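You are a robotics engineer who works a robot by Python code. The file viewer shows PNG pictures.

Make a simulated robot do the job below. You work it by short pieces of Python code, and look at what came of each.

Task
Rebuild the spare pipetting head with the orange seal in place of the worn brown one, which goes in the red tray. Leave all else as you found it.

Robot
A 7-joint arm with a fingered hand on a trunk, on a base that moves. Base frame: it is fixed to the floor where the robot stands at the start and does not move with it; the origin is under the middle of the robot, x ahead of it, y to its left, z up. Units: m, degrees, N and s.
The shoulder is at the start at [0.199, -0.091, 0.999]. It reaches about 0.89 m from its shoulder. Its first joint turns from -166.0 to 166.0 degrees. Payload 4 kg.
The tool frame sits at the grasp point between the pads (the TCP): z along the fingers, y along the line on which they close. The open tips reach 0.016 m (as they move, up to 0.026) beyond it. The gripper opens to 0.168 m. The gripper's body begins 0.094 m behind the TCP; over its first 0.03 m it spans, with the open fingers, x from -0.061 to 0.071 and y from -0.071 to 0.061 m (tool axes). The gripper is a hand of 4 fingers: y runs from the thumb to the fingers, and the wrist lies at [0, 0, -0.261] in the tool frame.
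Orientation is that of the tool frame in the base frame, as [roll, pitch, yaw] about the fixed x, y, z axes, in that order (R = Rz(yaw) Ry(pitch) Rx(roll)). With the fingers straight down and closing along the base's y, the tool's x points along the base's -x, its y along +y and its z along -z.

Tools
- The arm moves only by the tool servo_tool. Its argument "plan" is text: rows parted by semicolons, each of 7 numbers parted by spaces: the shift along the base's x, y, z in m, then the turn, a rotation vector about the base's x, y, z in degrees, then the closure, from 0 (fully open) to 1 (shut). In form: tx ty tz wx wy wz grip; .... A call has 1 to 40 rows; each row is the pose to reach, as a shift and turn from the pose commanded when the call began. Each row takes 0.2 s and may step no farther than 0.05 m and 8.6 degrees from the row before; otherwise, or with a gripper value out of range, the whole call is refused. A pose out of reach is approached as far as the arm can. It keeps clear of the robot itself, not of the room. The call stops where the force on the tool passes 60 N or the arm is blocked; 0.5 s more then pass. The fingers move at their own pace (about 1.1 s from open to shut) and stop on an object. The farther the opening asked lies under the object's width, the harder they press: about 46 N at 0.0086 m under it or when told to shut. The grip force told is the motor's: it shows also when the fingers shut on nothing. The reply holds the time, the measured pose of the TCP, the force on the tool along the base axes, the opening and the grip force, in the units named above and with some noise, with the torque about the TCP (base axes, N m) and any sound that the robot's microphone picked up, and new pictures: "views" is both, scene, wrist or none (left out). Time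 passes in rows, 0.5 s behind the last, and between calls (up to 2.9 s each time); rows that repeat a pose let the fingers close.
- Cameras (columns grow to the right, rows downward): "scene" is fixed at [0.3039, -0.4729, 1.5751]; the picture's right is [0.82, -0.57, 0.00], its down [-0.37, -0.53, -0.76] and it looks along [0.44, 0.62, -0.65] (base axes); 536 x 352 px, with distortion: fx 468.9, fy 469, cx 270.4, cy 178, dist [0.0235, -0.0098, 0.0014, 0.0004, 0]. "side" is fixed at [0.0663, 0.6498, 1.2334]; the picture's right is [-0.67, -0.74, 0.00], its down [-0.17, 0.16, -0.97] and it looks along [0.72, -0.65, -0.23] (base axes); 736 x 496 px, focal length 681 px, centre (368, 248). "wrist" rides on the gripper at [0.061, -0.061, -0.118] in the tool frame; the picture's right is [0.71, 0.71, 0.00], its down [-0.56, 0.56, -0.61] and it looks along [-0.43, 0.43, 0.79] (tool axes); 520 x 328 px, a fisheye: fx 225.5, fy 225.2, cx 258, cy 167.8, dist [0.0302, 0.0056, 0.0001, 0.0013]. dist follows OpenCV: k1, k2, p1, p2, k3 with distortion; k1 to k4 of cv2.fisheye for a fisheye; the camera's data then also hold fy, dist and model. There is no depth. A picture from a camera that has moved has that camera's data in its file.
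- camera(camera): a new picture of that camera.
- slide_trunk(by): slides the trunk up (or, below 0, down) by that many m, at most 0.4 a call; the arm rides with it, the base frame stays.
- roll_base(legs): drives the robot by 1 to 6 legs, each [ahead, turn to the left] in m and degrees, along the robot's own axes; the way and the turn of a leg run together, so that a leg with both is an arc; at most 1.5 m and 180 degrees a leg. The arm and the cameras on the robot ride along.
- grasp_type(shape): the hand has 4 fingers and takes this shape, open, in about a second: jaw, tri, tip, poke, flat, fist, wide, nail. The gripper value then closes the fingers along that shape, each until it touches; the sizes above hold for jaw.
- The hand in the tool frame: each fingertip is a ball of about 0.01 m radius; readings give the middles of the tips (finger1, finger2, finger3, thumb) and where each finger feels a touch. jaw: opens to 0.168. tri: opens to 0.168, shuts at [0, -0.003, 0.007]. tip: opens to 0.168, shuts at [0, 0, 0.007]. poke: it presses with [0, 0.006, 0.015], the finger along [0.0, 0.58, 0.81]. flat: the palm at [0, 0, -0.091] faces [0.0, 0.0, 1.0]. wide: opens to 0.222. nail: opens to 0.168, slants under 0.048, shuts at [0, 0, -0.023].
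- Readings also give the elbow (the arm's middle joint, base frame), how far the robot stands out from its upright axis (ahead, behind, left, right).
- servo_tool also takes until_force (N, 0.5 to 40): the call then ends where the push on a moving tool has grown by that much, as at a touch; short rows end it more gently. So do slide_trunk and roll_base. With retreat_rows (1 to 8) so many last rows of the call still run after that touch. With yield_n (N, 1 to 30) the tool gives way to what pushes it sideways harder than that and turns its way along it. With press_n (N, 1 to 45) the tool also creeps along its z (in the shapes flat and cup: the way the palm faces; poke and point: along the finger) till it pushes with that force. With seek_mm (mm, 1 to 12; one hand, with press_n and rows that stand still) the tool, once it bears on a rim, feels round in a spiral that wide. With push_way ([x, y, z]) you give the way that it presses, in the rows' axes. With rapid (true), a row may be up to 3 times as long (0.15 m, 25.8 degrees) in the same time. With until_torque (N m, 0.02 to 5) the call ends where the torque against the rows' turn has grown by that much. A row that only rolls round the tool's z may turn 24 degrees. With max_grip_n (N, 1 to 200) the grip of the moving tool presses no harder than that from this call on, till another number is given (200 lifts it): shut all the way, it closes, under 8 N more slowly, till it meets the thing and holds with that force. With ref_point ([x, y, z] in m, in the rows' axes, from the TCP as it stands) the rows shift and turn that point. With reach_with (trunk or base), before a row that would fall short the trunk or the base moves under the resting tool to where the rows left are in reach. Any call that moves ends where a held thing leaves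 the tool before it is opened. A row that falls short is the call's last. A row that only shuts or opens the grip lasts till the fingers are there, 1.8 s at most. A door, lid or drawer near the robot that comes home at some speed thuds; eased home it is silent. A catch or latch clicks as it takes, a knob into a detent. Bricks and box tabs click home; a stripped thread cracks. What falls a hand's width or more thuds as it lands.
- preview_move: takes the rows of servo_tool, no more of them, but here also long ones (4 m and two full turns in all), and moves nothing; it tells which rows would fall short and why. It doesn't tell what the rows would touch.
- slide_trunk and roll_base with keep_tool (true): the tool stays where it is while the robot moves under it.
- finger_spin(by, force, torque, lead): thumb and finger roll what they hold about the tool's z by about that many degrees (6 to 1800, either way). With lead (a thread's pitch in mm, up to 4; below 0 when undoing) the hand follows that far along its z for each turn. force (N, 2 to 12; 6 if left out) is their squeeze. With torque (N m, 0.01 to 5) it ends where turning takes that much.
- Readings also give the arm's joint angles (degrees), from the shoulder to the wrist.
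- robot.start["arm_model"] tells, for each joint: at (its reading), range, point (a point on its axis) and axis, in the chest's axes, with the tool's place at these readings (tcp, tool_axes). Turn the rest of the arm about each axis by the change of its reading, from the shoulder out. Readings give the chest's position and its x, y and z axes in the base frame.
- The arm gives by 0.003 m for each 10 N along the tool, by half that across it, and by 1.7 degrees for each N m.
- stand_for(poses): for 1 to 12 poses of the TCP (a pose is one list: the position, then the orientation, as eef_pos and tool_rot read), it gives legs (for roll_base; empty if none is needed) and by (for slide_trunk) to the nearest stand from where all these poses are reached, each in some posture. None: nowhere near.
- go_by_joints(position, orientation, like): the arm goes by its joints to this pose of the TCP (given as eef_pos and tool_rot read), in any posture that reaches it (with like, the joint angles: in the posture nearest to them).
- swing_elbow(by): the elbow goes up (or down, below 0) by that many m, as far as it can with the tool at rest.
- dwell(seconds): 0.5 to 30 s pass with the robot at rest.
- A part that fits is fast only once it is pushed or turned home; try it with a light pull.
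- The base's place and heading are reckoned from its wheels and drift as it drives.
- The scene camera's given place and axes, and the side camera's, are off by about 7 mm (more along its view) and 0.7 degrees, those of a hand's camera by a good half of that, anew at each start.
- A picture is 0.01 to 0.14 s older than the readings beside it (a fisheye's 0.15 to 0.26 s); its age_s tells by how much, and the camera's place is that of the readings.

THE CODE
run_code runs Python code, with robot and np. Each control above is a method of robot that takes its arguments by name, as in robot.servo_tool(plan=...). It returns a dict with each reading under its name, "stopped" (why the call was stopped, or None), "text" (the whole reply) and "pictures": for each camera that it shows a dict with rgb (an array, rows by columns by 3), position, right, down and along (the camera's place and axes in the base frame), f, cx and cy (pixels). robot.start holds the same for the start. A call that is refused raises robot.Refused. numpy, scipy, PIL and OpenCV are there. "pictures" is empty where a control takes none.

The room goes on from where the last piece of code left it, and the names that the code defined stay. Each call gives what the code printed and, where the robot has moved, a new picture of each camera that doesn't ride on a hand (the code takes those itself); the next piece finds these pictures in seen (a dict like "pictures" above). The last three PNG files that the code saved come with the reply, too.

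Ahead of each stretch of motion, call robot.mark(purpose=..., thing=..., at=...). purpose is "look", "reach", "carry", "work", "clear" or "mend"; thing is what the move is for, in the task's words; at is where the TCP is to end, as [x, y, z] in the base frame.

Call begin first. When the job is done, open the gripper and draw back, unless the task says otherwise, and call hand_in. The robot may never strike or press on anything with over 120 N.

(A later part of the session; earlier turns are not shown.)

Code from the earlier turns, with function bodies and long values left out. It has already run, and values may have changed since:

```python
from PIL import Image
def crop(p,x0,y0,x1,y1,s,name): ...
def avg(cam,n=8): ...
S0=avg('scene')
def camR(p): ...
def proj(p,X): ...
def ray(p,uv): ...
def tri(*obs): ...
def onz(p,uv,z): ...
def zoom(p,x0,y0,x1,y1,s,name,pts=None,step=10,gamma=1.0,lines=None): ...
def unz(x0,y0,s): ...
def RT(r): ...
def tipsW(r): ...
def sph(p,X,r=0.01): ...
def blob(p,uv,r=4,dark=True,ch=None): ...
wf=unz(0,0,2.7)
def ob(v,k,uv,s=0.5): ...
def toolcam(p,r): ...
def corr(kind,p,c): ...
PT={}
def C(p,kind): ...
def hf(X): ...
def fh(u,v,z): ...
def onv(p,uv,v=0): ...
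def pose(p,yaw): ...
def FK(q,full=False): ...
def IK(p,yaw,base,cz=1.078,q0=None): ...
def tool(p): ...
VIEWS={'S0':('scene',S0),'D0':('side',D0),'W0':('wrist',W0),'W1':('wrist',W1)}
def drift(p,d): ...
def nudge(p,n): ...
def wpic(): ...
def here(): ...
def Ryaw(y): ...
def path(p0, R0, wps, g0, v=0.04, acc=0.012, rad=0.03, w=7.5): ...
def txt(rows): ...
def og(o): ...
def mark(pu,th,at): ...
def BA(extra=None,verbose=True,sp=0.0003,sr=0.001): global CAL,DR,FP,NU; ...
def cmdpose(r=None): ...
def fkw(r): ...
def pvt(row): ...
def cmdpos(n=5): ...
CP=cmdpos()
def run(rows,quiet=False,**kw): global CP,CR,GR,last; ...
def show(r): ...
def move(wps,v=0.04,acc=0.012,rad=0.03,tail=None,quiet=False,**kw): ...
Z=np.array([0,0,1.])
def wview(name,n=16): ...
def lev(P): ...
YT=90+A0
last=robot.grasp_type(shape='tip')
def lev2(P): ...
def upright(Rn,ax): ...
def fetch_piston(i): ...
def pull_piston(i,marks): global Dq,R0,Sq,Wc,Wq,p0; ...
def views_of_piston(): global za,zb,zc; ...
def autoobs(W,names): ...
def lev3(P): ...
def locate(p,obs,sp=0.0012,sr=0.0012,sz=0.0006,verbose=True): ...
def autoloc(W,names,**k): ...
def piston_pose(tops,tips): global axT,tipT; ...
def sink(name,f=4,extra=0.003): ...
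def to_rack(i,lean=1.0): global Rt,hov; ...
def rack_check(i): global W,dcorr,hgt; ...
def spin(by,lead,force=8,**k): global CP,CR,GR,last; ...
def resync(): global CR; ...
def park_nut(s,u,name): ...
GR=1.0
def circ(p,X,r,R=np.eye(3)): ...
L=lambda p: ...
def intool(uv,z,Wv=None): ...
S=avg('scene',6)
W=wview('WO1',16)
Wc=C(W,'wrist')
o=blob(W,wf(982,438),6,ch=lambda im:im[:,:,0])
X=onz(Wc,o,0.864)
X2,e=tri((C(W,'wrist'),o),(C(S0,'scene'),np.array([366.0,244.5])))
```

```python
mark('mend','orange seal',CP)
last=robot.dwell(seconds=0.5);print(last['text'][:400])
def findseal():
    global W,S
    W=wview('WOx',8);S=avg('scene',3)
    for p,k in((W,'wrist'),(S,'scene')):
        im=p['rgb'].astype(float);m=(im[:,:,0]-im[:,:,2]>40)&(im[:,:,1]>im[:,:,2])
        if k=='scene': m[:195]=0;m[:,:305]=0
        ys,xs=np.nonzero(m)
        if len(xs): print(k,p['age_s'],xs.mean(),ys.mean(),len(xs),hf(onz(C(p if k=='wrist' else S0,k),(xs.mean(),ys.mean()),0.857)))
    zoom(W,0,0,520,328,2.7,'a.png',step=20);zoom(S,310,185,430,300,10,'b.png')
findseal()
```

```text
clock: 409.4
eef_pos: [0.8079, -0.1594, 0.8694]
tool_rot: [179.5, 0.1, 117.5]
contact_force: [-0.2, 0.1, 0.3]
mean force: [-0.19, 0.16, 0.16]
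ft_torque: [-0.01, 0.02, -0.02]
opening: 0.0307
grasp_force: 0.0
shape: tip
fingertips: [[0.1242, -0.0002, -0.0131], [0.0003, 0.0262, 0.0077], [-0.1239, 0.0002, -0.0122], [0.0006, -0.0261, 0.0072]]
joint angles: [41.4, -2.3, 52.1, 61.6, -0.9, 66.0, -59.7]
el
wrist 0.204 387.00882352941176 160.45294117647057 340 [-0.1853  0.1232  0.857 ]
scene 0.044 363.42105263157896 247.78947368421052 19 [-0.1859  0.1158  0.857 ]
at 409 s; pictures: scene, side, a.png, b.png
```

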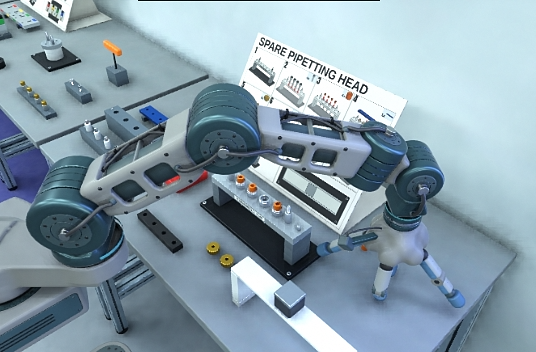

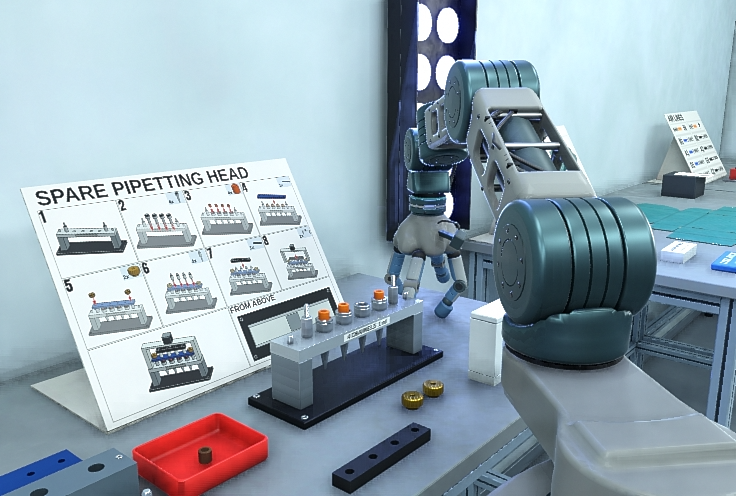

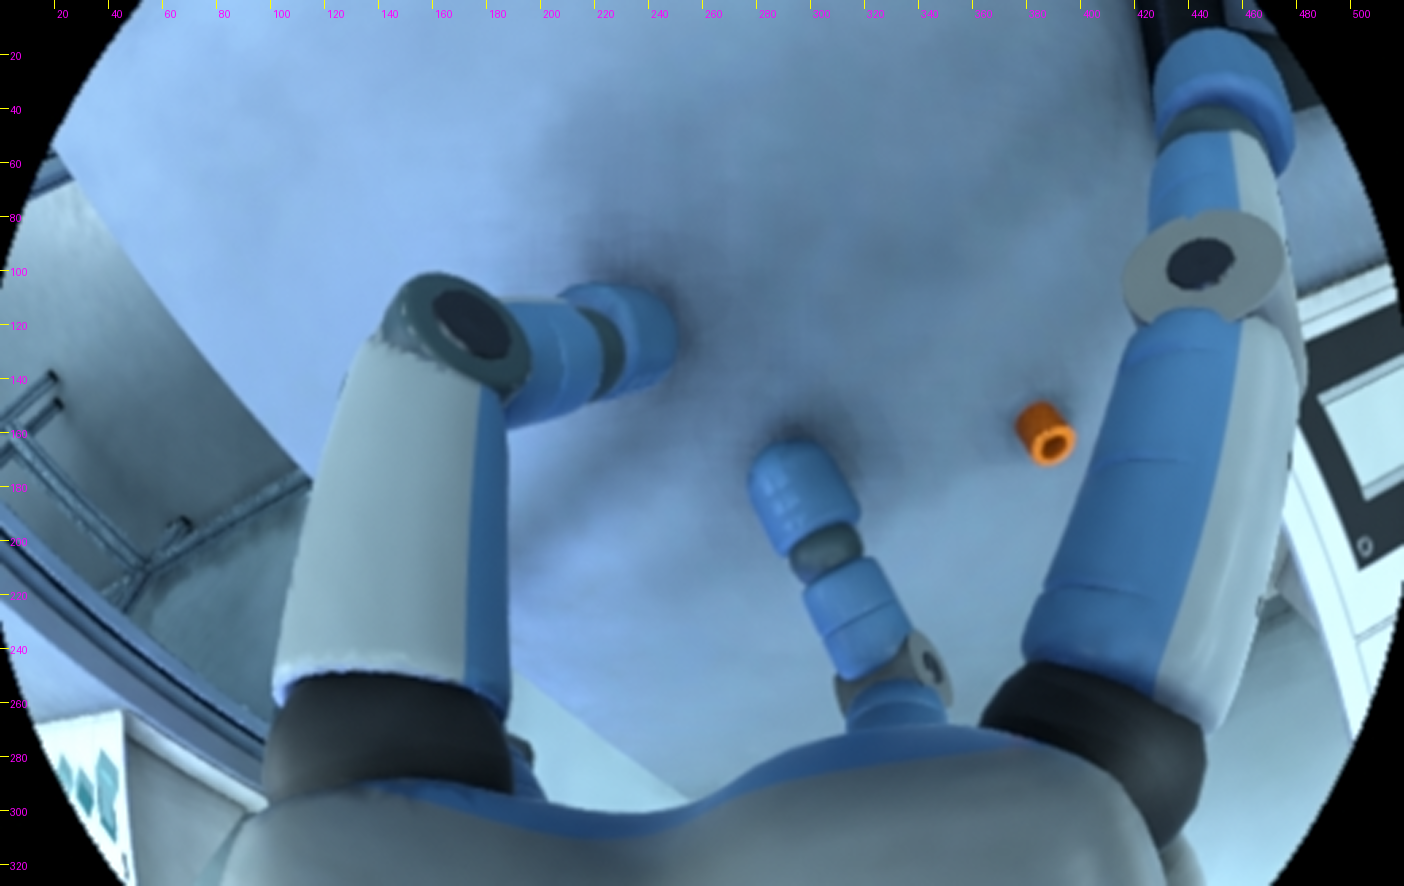

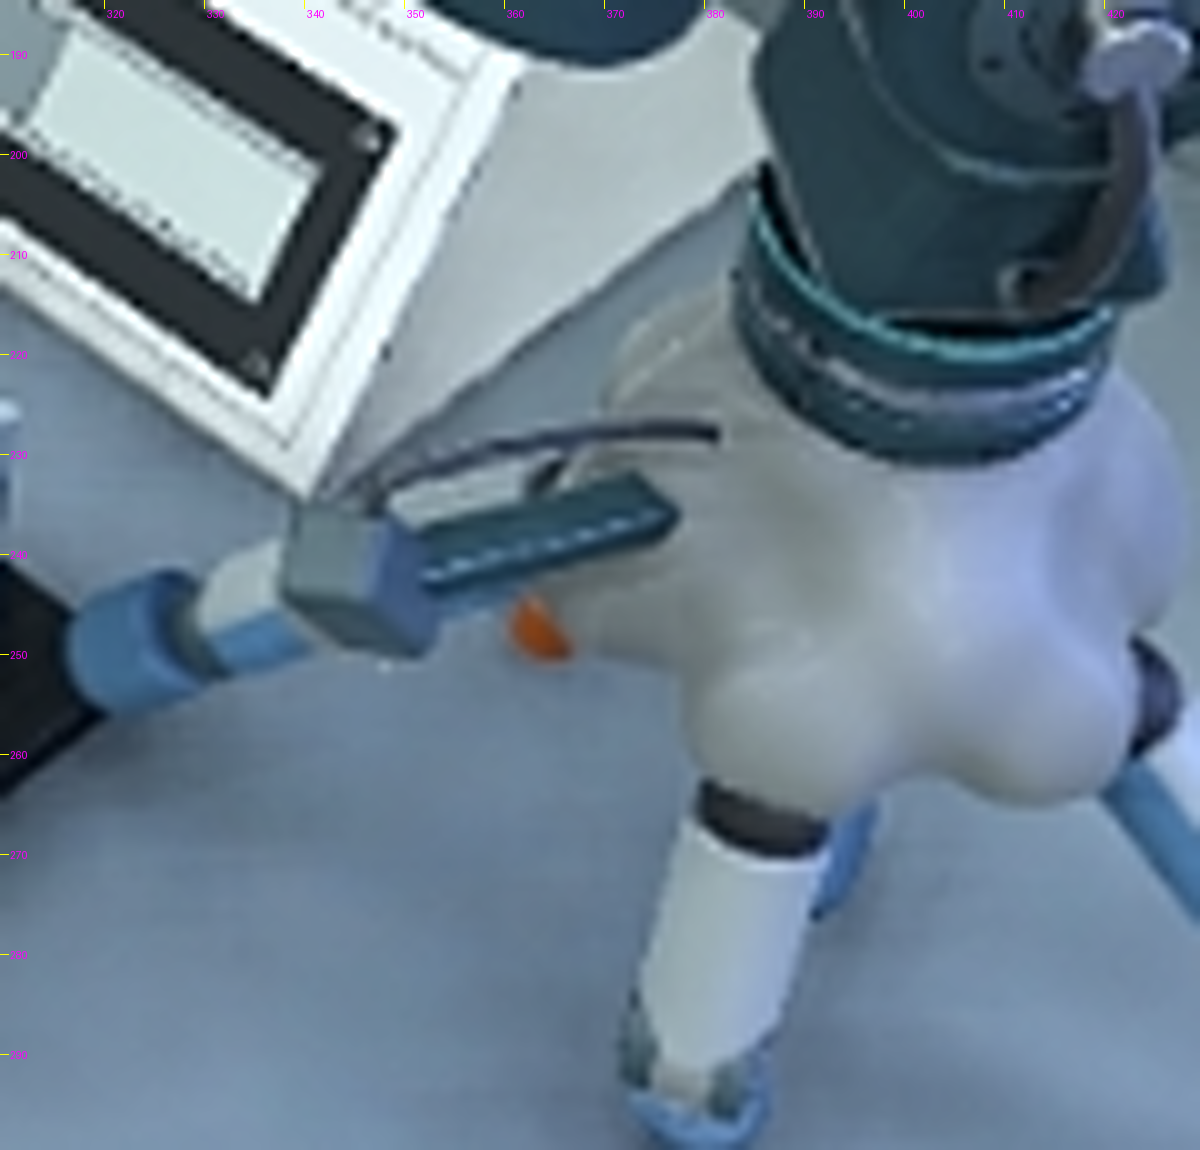

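```python
Wc=C(W,'wrist');o=blob(W,wf(1054,445),6,ch=lambda im:im[:,:,0]);X=onz(Wc,o,0.864);print(o,hf(X))
NS=X*[1,1,0]+Z*0.8688;c0=CP.copy();YS=YT+24
mark('mend','orange seal',NS)
move([(c0+Z*0.022,),(fh(-0.25,hf(NS)[1]-0.006,0.891),YS),(NS+Z*0.021,)],v=0.014,acc=0.006,rad=0.012,until_force=8)
W=wview('WO2',16);Wc=C(W,'wrist');p0,R0=tool(W)
o=blob(W,proj(Wc,X)[0],6,ch=lambda im:im[:,:,0]);X=onz(Wc,o,0.864);print(o,hf(X),'in tool',R0.T@(X-p0))
zoom(W,0,0,520,328,2.7,'a.png',step=20);zoom(W,235,110,295,170,16,'b.png',step=5,lines=[circ(Wc,X*[1,1,0]+Z*z,r) for z,r in[(0.864,0.007),(0.864,0.0035),(0.850,0.007)]])
```

```text
[389.63471225 164.89909999] [-0.1863  0.1215  0.864 ]
CMD [ 0.8438 -0.0731  0.8898] uvz [-0.1861  0.1216  0.8898] cam [ 0.8433 -0.0739  0.8916] | clock: 414.7 | eef_pos: [0.8442, -0.0725, 0.8892] | tool_rot: [179.6, 0.0, 121.5] | contact_force: [0.1, 0.2, 0.1] | ft_torque: [0.02, 0.02, 0.02] | opening: 0.0307 | grasp_force: 0.1 | fingertips: [[0.1242, -0.0002, -0.0131], [0.0003, 0.0262, 0.0077], [-0.1239, 0.0002, -0.0122], [0.0006, -0.0261, 0.0072]] | joint angles: [35.9, -5.6, 47.9, 65.0, -0.8, 66.9, -54.9] | joints allow a turn about the tool's z of: [230.0, -120.0] | chest position: [0.1853, 0.2059, 1.0788]
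[267.69855845 137.75792211] [-0.1832  0.1224  0.864 ] in tool [0.00230522 0.00189565 0.02621342]
at 415 s; pictures: scene, side, a.png, b.png
```

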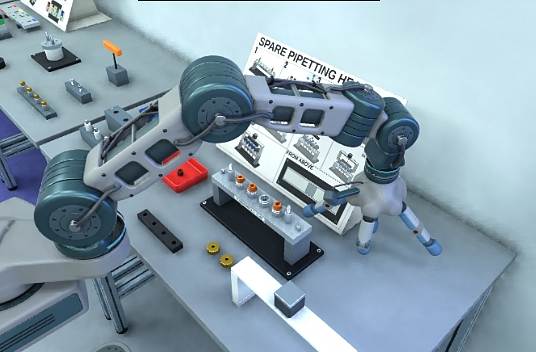

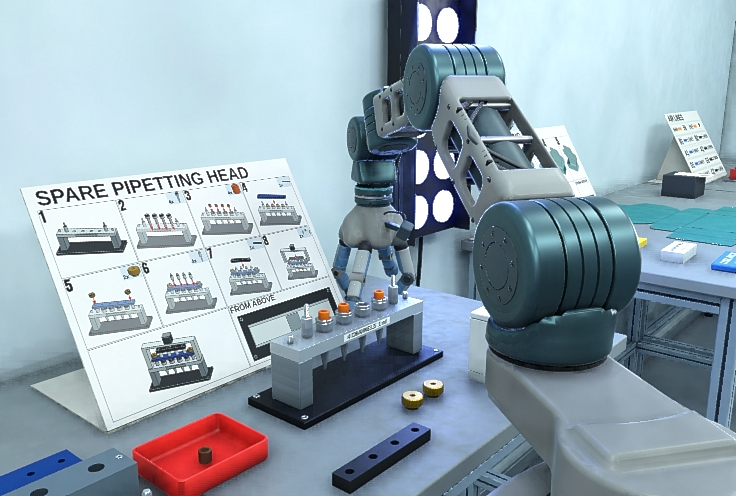

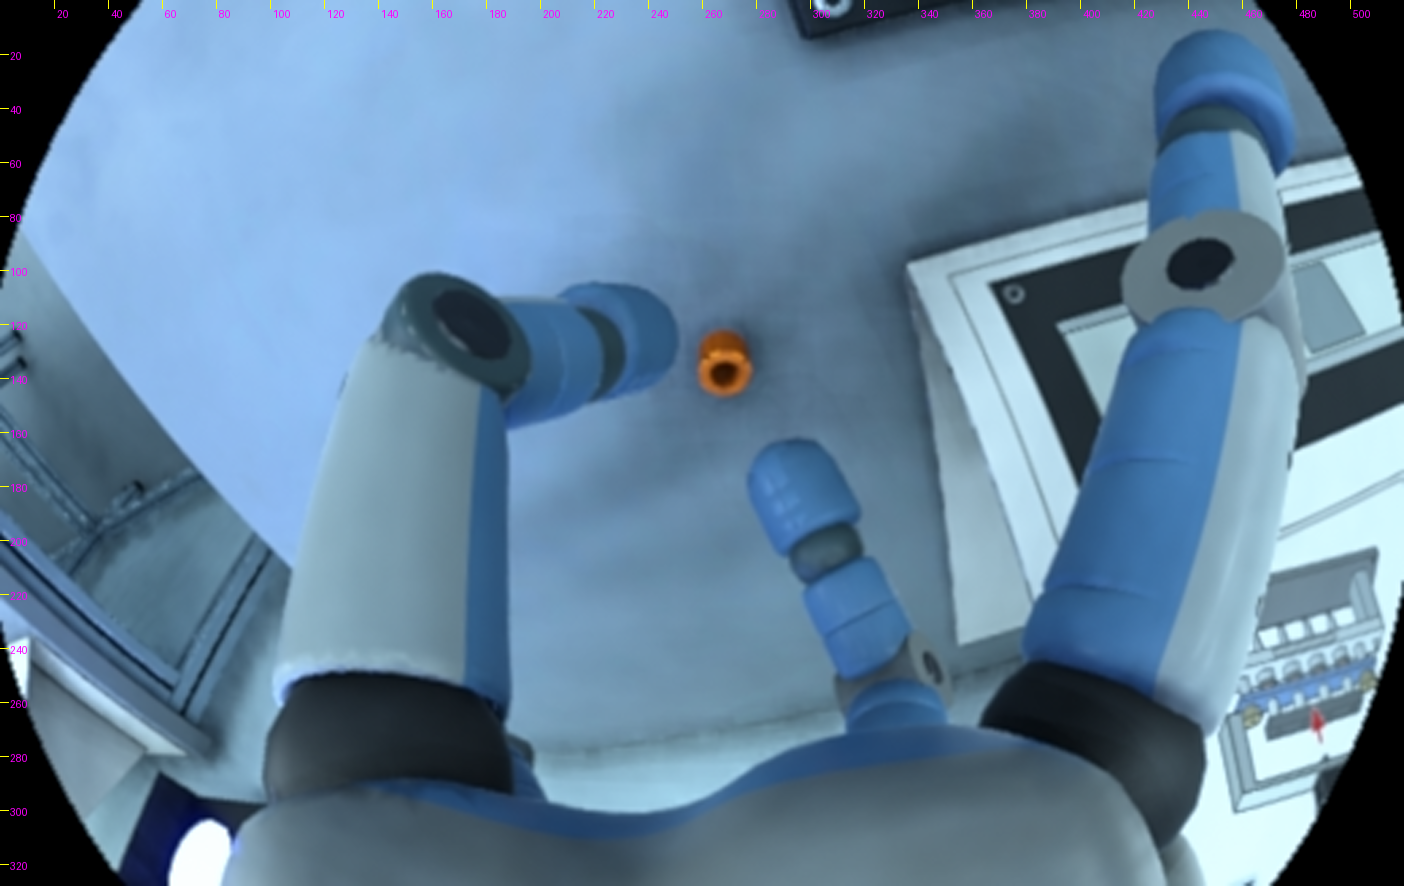

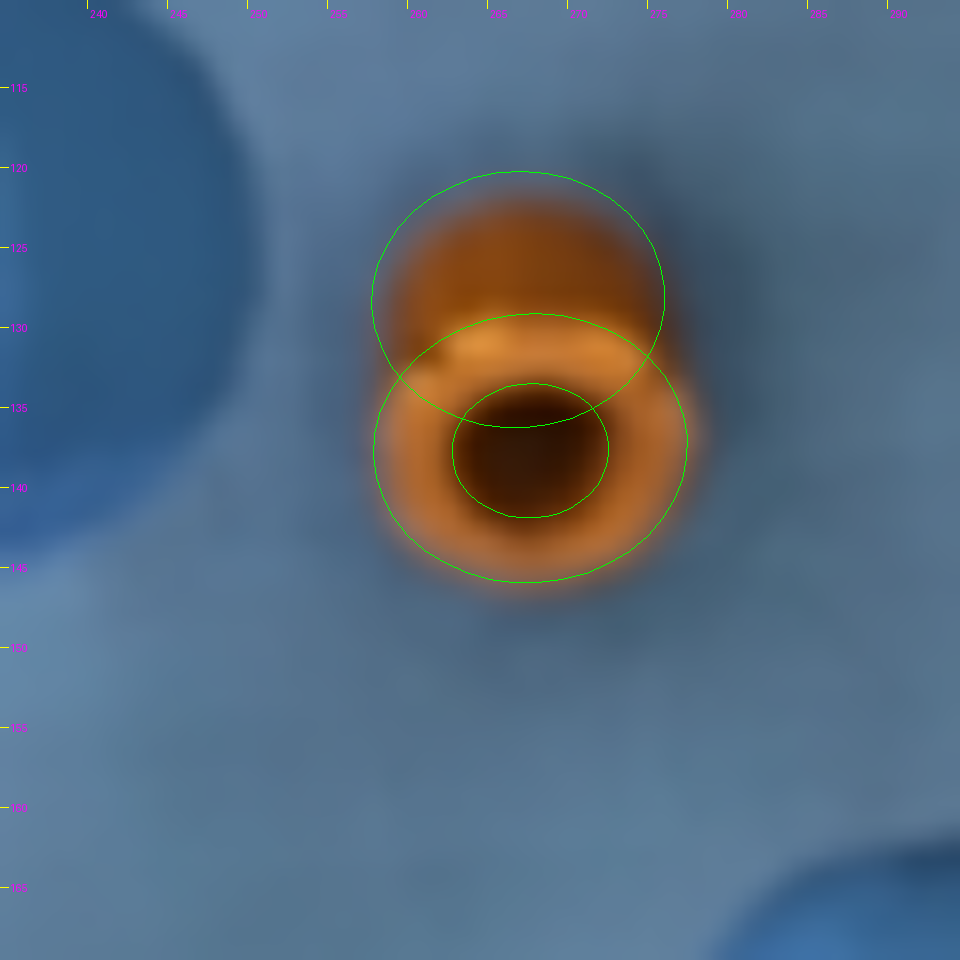

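```python
import inspect
print(CP,GR,hf(CP))
```

```text
[ 0.84385 -0.0731   0.8898 ] 0.7976190476190477 [-0.1861  0.1216  0.8898]
at 415 s; pictures: none, as the robot has not moved
```

```python
print(last['text'])
W=wview('Wo_h2',16)
zoom(W,0,0,520,328,2.5,'a.png',step=20)
zoom(W,200,90,330,210,9,'b.png',step=10)
```

```text
clock: 414.7
eef_pos: [0.8442, -0.0725, 0.8892]
tool_rot: [179.6, 0.0, 121.5]
contact_force: [0.1, 0.2, 0.1]
ft_torque: [0.02, 0.02, 0.02]
opening: 0.0307
grasp_force: 0.1
shape: tip
fingertips: [[0.1242, -0.0002, -0.0131], [0.0003, 0.0262, 0.0077], [-0.1239, 0.0002, -0.0122], [0.0006, -0.0261, 0.0072]]
joint angles: [35.9, -5.6, 47.9, 65.0, -0.8, 66.9, -54.9]
elbow: [0.5899, 0.0381, 1.2285]
joints allow a turn about the tool's z of: [230.0, -120.0]
trunk travel left (down, up): [-0.564, 0.026]
robot x, y, heading: [0.183, 0.2025, 6.1]
stands out: [0.697, 0.255, 0.267, 0.474]
chest position: [0.1853, 0.2059, 1.0788]
chest axes: [[0.9945, 0.1051, 0.0], [-0.1051, 0.9945, 0.0], [0.0, 0.0, 1.0]]
at 415 s; pictures: a.png, b.png
```

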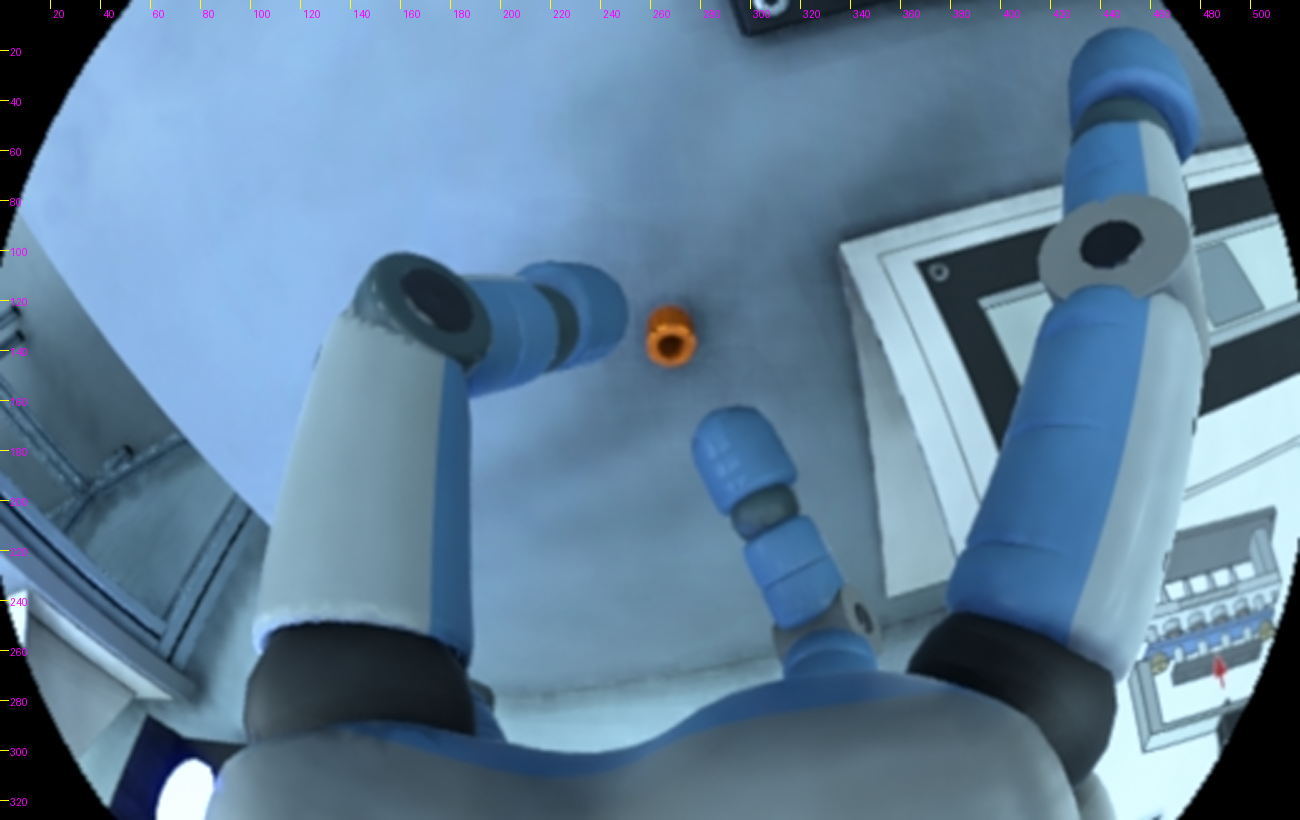

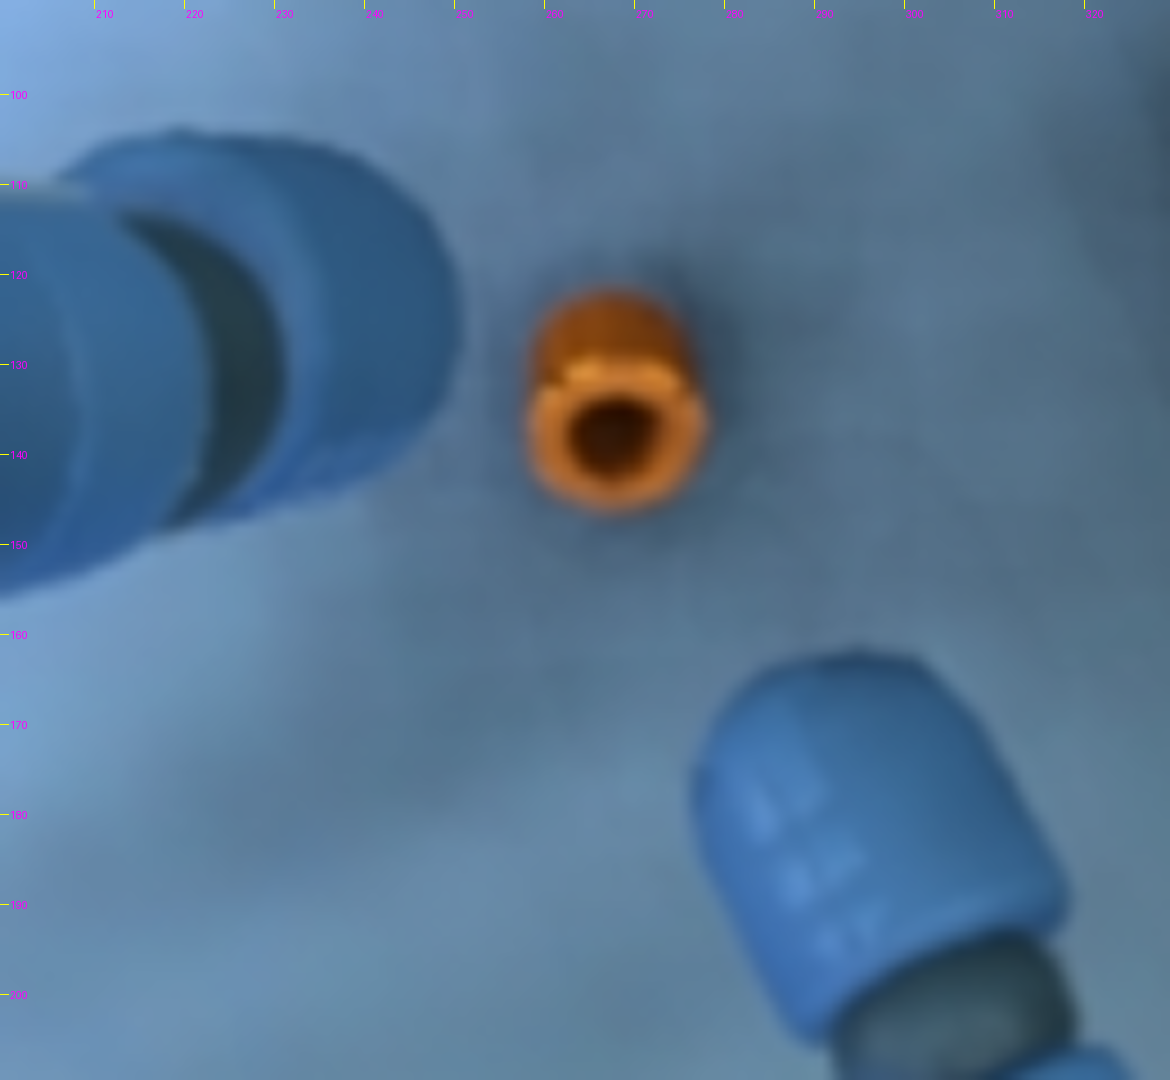

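```python
p0,R0=tool(W)
uvs=[268.1,137.3]
X=onz(C(W,'wrist'),uvs,0.864);t=R0.T@(X-p0);print(hf(X),t,hf(p0))
d=(X-p0)*[1,1,0]
tgt=CP+d*0.85;tgt[2]=0.8688
print(hf(tgt))
mark('reach','orange seal',tgt)
move([(tgt+Z*0.011,),(tgt,)],v=0.004,rad=0.004,until_force=3)
W=wview('Wo_h3',16)
zoom(W,0,0,520,328,2.5,'a.png',step=20)
zoom(W,200,90,330,210,9,'b.png',step=10,pts=[(264.2,155.5)])
```

```text
[-0.1829  0.1222  0.864 ] [0.00277001 0.00182129 0.02621327] [-0.1862  0.1215  0.8902]
[-0.1833  0.1221  0.8688]
CMD [ 0.844  -0.0702  0.8688] uvz [-0.1833  0.1221  0.8688] cam [ 0.8431 -0.0711  0.8685] | clock: 416.3 | eef_pos: [0.8445, -0.0715, 0.8675] | tool_rot: [179.7, -0.1, 121.3] | contact_force: [0.2, 0.3, 0.9] | ft_torque: [-0.03, 0.04, -0.02] | opening: 0.031 | grasp_force: 0.1 | fingertips: [[0.1242, -0.0002, -0.0131], [0.0003, 0.0262, 0.0077], [-0.1239, 0.0002, -0.0122], [0.0006, -0.0261, 0.0072]] | touch: [-, -, -, [-0.0011, -0.0273, 0.0178]] | joint angles: [35.7, -5.8, 49.5, 66.5, -0.7, 63.8, -54.7] | joints allow a turn about the tool's z of: [230.0, -120.0] | chest position: [0.1853, 0.2059, 1.0788]
at 416 s; pictures: scene, side, a.png, b.png
```

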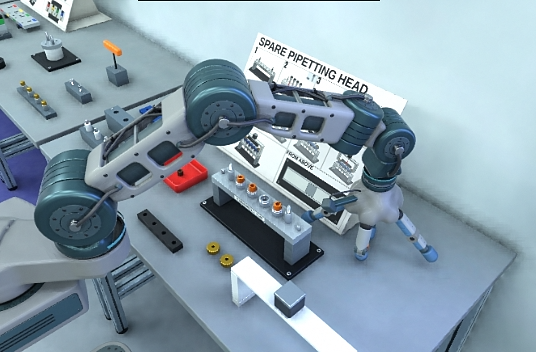

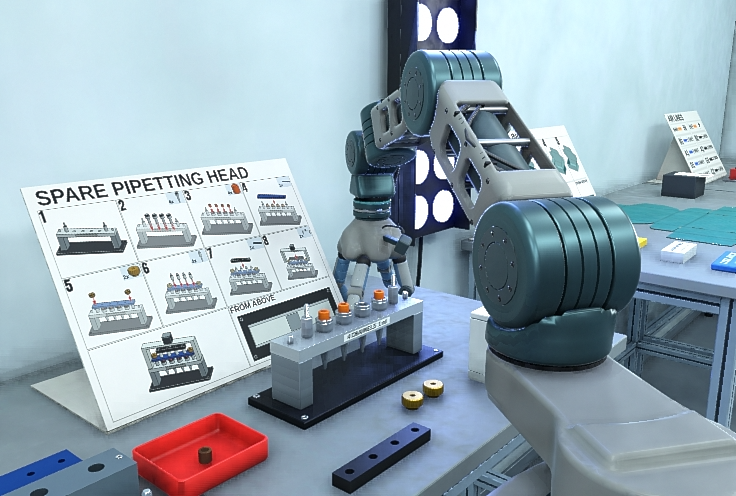

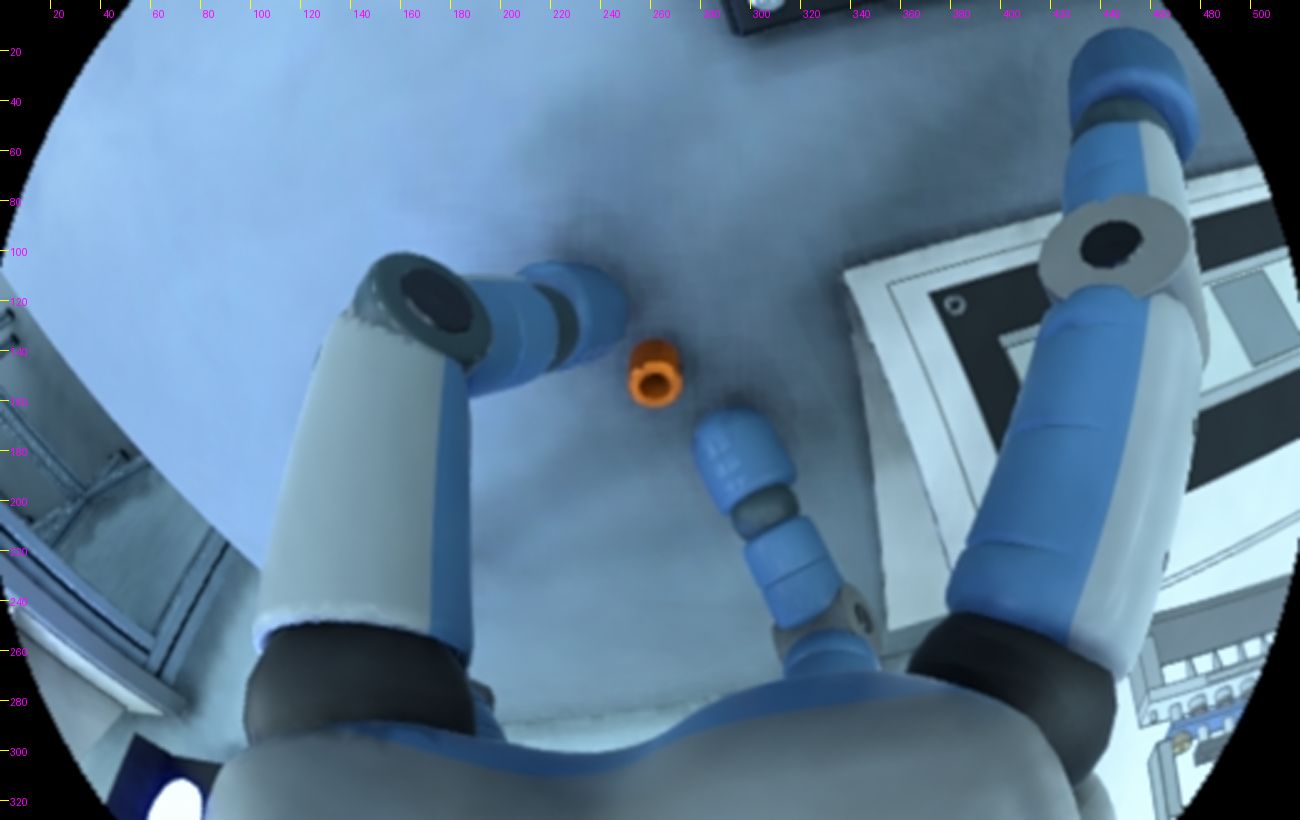

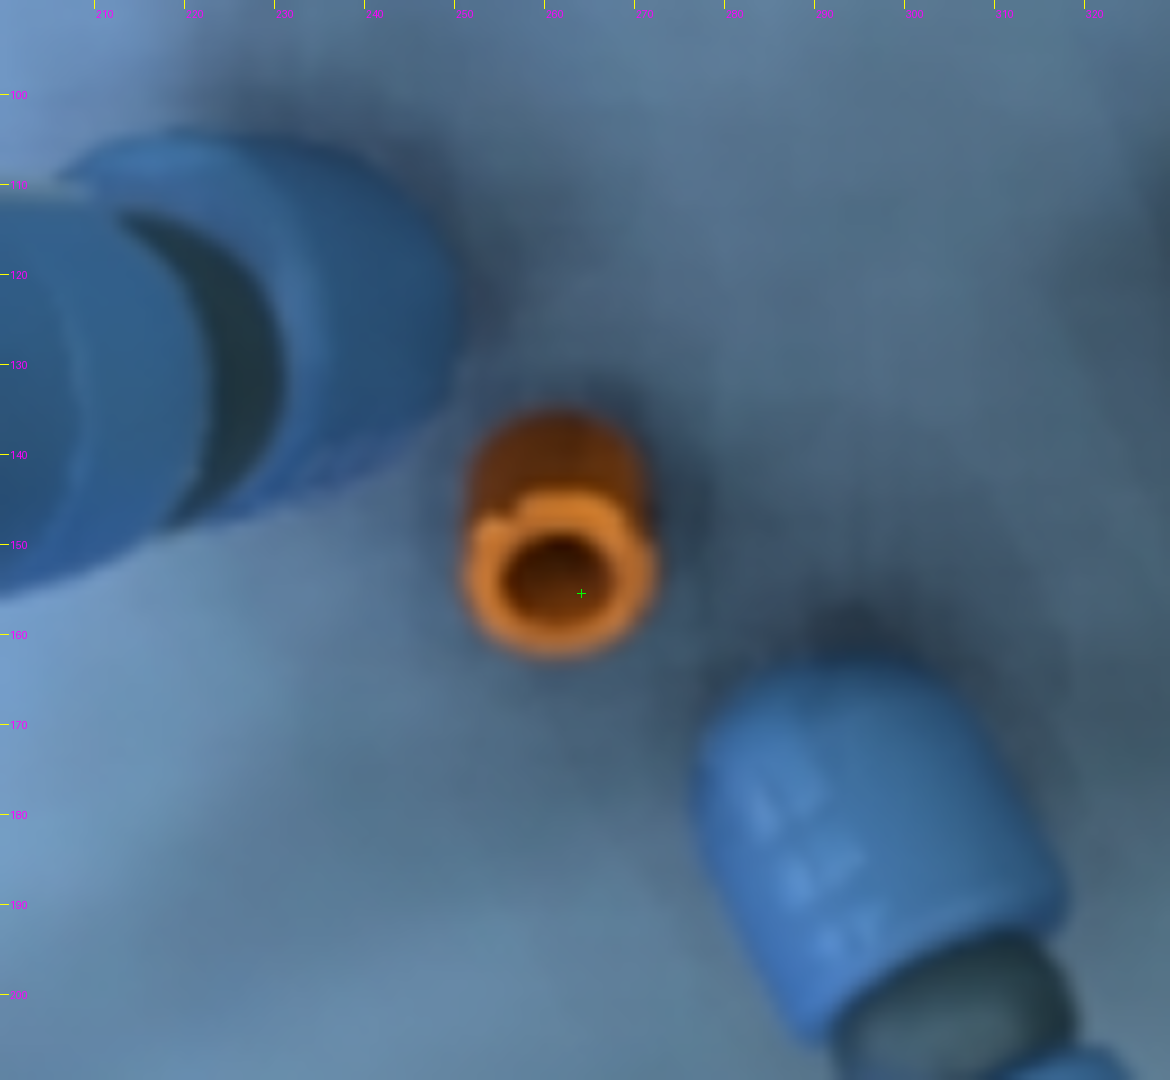

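```python
p0,R0=tool(W)
t=intool([261.6,153.5],0.004);print(t)
d=R0@[t[0],t[1]*0.9,0]*[1,1,0]+Z*0.0006
mark('reach','orange seal',CP+d)
run([[*d,0,0,0,og(0.024)],[*d,0,0,0,og(0.004)],[*d,0,0,0,og(0.004)]],max_grip_n=8)
W=wview('Wo_g',16)
zoom(W,0,0,520,328,2.5,'a.png',step=20)
zoom(W,200,90,330,210,9,'b.png',step=10,pts=[(264.2,155.5)])
```

```text
[ 0.00015532 -0.00259223  0.004     ]
CMD [ 0.842  -0.0713  0.8694] uvz [-0.1841  0.1199  0.8694] cam [ 0.8419 -0.0727  0.8719] | clock: 418.0 | eef_pos: [0.843, -0.0715, 0.8701] | tool_rot: [179.6, 0.0, 121.4] | contact_force: [-0.2, -0.2, 3.8] | mean force: [-0.13, 0.6, 1.32] | ft_torque: [0.03, 0.02, 0.0] | opening: 0.0155 | grasp_force: 8.6 | fingertips: [[0.1102, -0.0006, -0.0022], [0.0001, 0.0124, 0.0047], [-0.1098, -0.0002, -0.0007], [0.0002, -0.0142, 0.005]] | touch: [-, [-0.0005, 0.0058, 0.0065], -, [-0.0012, -0.0079, 0.0071]] | joint angles: [35.9, -5.8, 49.0, 67.1, -0.7, 63.7, -54.8] | joints allow a turn about the tool's z of: [230.0, -120.0] | chest position: [0.1851, 0.206, 1.0788]
at 418 s; pictures: scene, side, a.png, b.png
```

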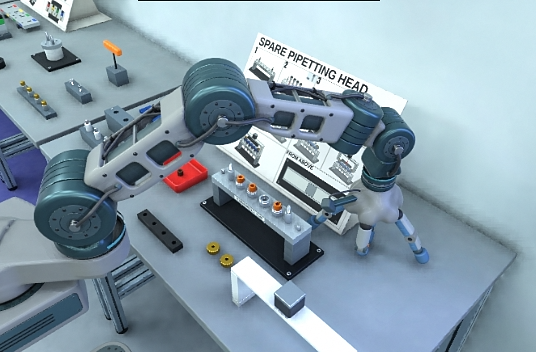

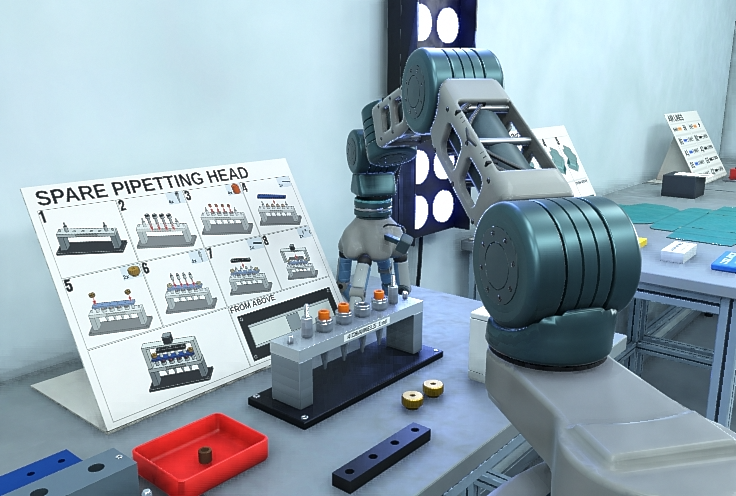

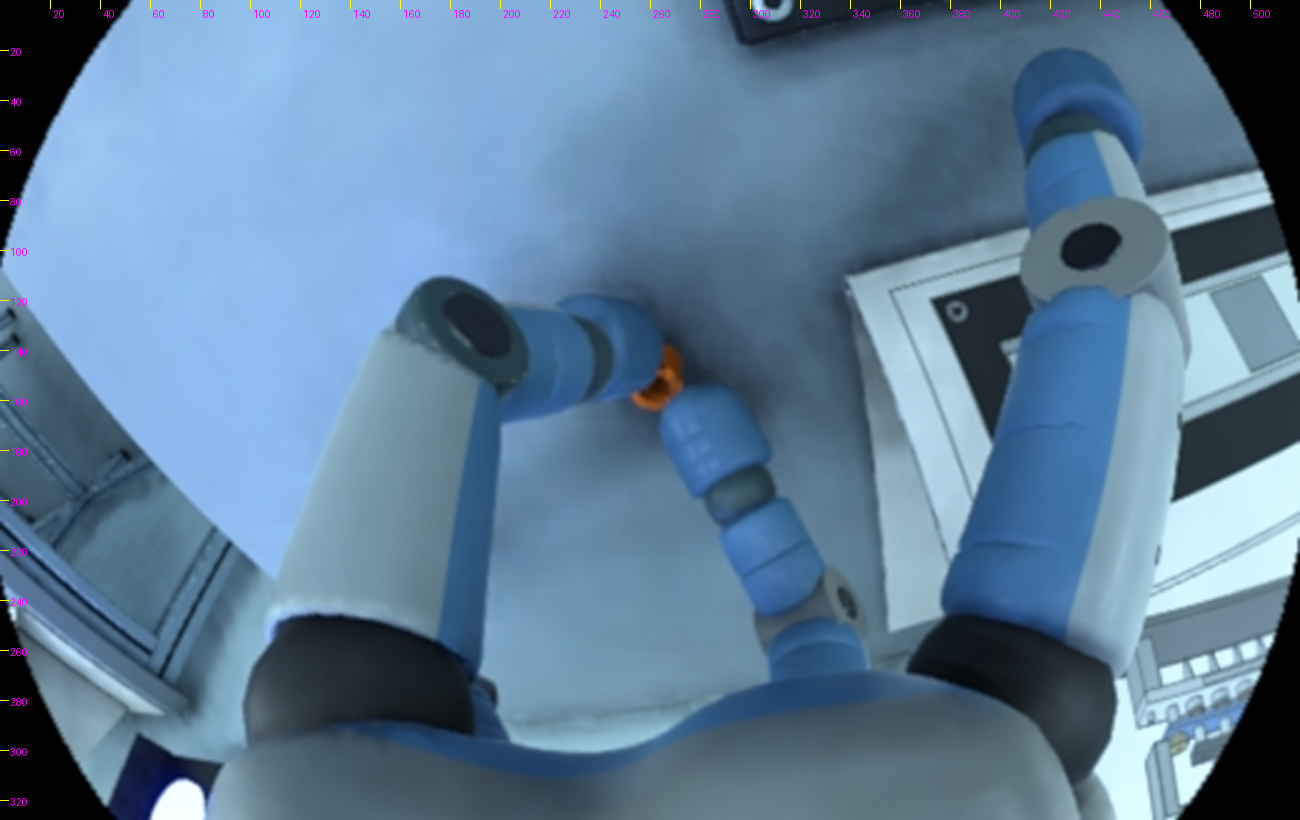

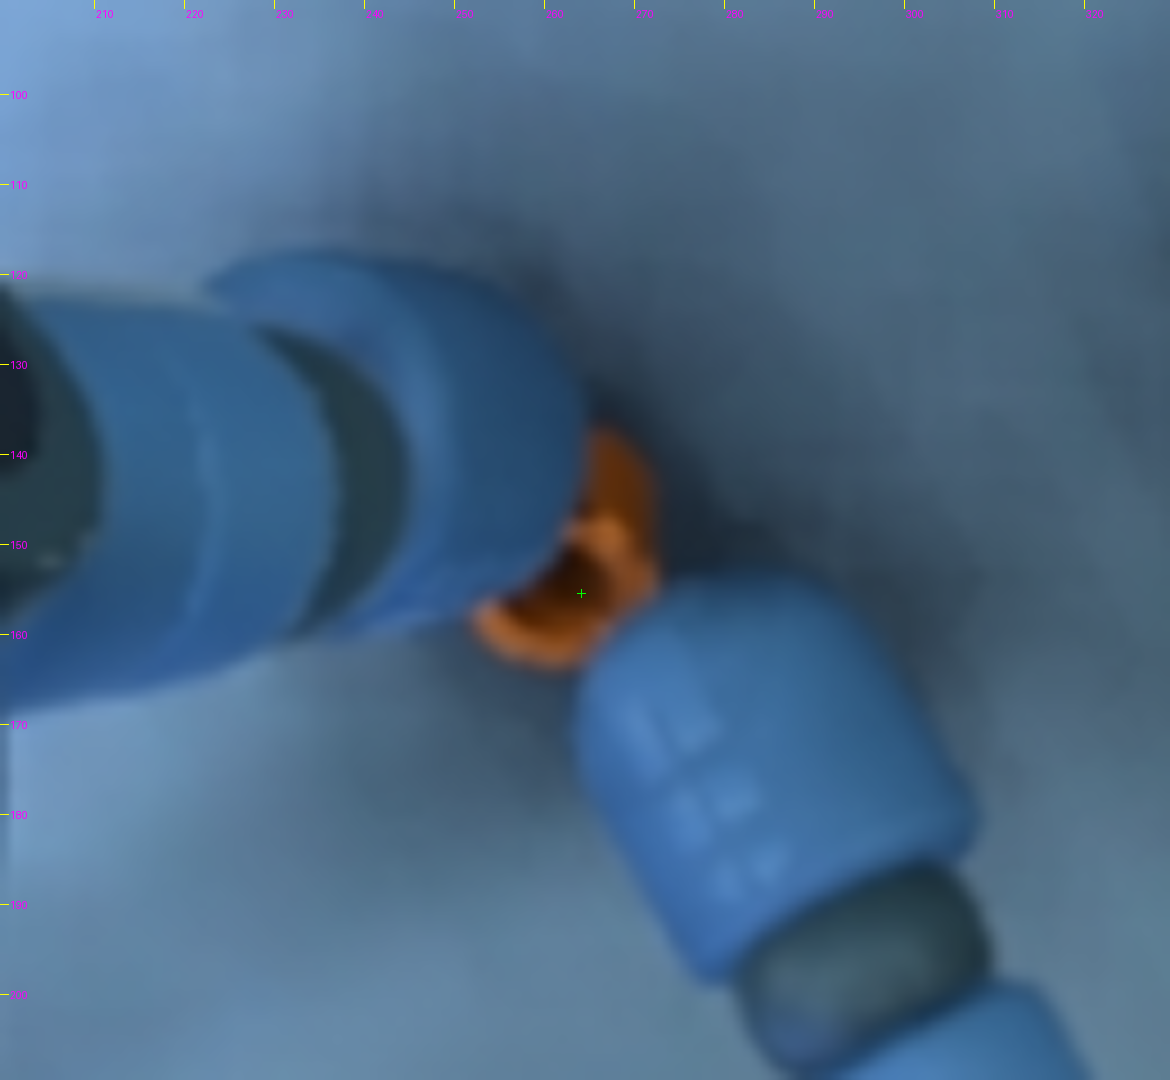

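```python
print(list(VIEWS.keys()))
for k in list(VIEWS.keys())[-16:]:
    p=VIEWS[k][1]
    if 'tips' in p: print(k,hf(p['cmd']),np.round(p['tips'][[1,3]],4).tolist())
```

```text
['S0', 'D0', 'W0', 'W1', 'W2', 'W3', 'W4', 'W5', 'W6', 'W7', 'W8', 'W9', 'W10', 'W11', 'Wp1', 'Wq1', 'Wr1', 'Wp2', 'Wq2', 'Wr2', 'Wp3', 'Wq3', 'Wr3', 'Wrest', 'WN0', 'WN1', 'WN2', 'WNpL', 'WN3', 'WN4', 'WN5', 'WNpR', 'WP0', 'WP1', 'WP2', 'WP3', 'WP4', 'WP5', 'WS0', 'WS1', 'WS2', 'WT0', 'WO0', 'WO1', 'WOx', 'WO2', 'Wo_h2', 'Wo_h3', 'Wo_g']
WP1 [0.0011 0.0007 0.9712] [[0.0003, 0.0227, 0.0052], [0.0, -0.0266, 0.0041]]
WP2 [0.0011 0.0007 0.9973] [[0.0003, 0.0227, 0.0052], [0.0, -0.0266, 0.0041]]
WP3 [0.448  0.064  0.8836] [[0.0003, 0.0227, 0.0052], [0.0, -0.0266, 0.0041]]
WP4 [0.448  0.0645 0.8735] [[-0.0001, 0.0235, 0.0039], [0.0, -0.0266, 0.0041]]
WP5 [0.448  0.0645 0.8735] [[0.0007, 0.0282, 0.0049], [0.0001, -0.0298, 0.005]]
WS0 [-0.0172  0.0008  0.995 ] [[-0.0003, 0.0272, 0.0071], [-0.0005, -0.026, 0.0065]]
WS1 [-0.0157 -0.0009  0.9643] [[-0.0005, 0.014, 0.0046], [-0.0003, -0.0134, 0.0059]]
WS2 [-0.0156 -0.0009  0.9783] [[-0.0005, 0.014, 0.0046], [0.0001, -0.0141, 0.0049]]
WT0 [ 0.257  -0.022   0.8795] [[0.0, 0.0127, 0.0051], [-0.001, -0.0141, 0.0063]]
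WO0 [-0.2665  0.0752  0.8688] [[0.0003, 0.0262, 0.0077], [0.0006, -0.0261, 0.0072]]
WO1 [-0.2665  0.0752  0.8688] [[0.0003, 0.0262, 0.0077], [0.0006, -0.0261, 0.0072]]
WOx [-0.2665  0.0752  0.8688] [[0.0003, 0.0262, 0.0077], [0.0006, -0.0261, 0.0072]]
WO2 [-0.1861  0.1216  0.8898] [[0.0003, 0.0262, 0.0077], [0.0006, -0.0261, 0.0072]]
Wo_h2 [-0.1861  0.1216  0.8898] [[0.0003, 0.0262, 0.0077], [0.0006, -0.0261, 0.0072]]
Wo_h3 [-0.1833  0.1221  0.8688] [[0.0003, 0.0262, 0.0077], [0.0006, -0.0261, 0.0072]]
Wo_g [-0.1841  0.1199  0.8694] [[0.0001, 0.0124, 0.0047], [0.0002, -0.0142, 0.005]]
at 418 s; pictures: none, as the robot has not moved
```

```python
ims=[]
for k in ['WS0','WS1','WS2','Wo_g']:
    zoom(VIEWS[k][1],225,105,305,195,7,'t.png',step=10,gamma=0.7);ims.append(np.array(Image.open('t.png')))
Image.fromarray(np.vstack([np.hstack(ims[:2]),np.hstack(ims[2:])])).save('a.png')
zoom(VIEWS['WS2'][1],0,0,520,328,2.5,'b.png',step=20)
```

```text
at 418 s; pictures: t.png, a.png, b.png
```

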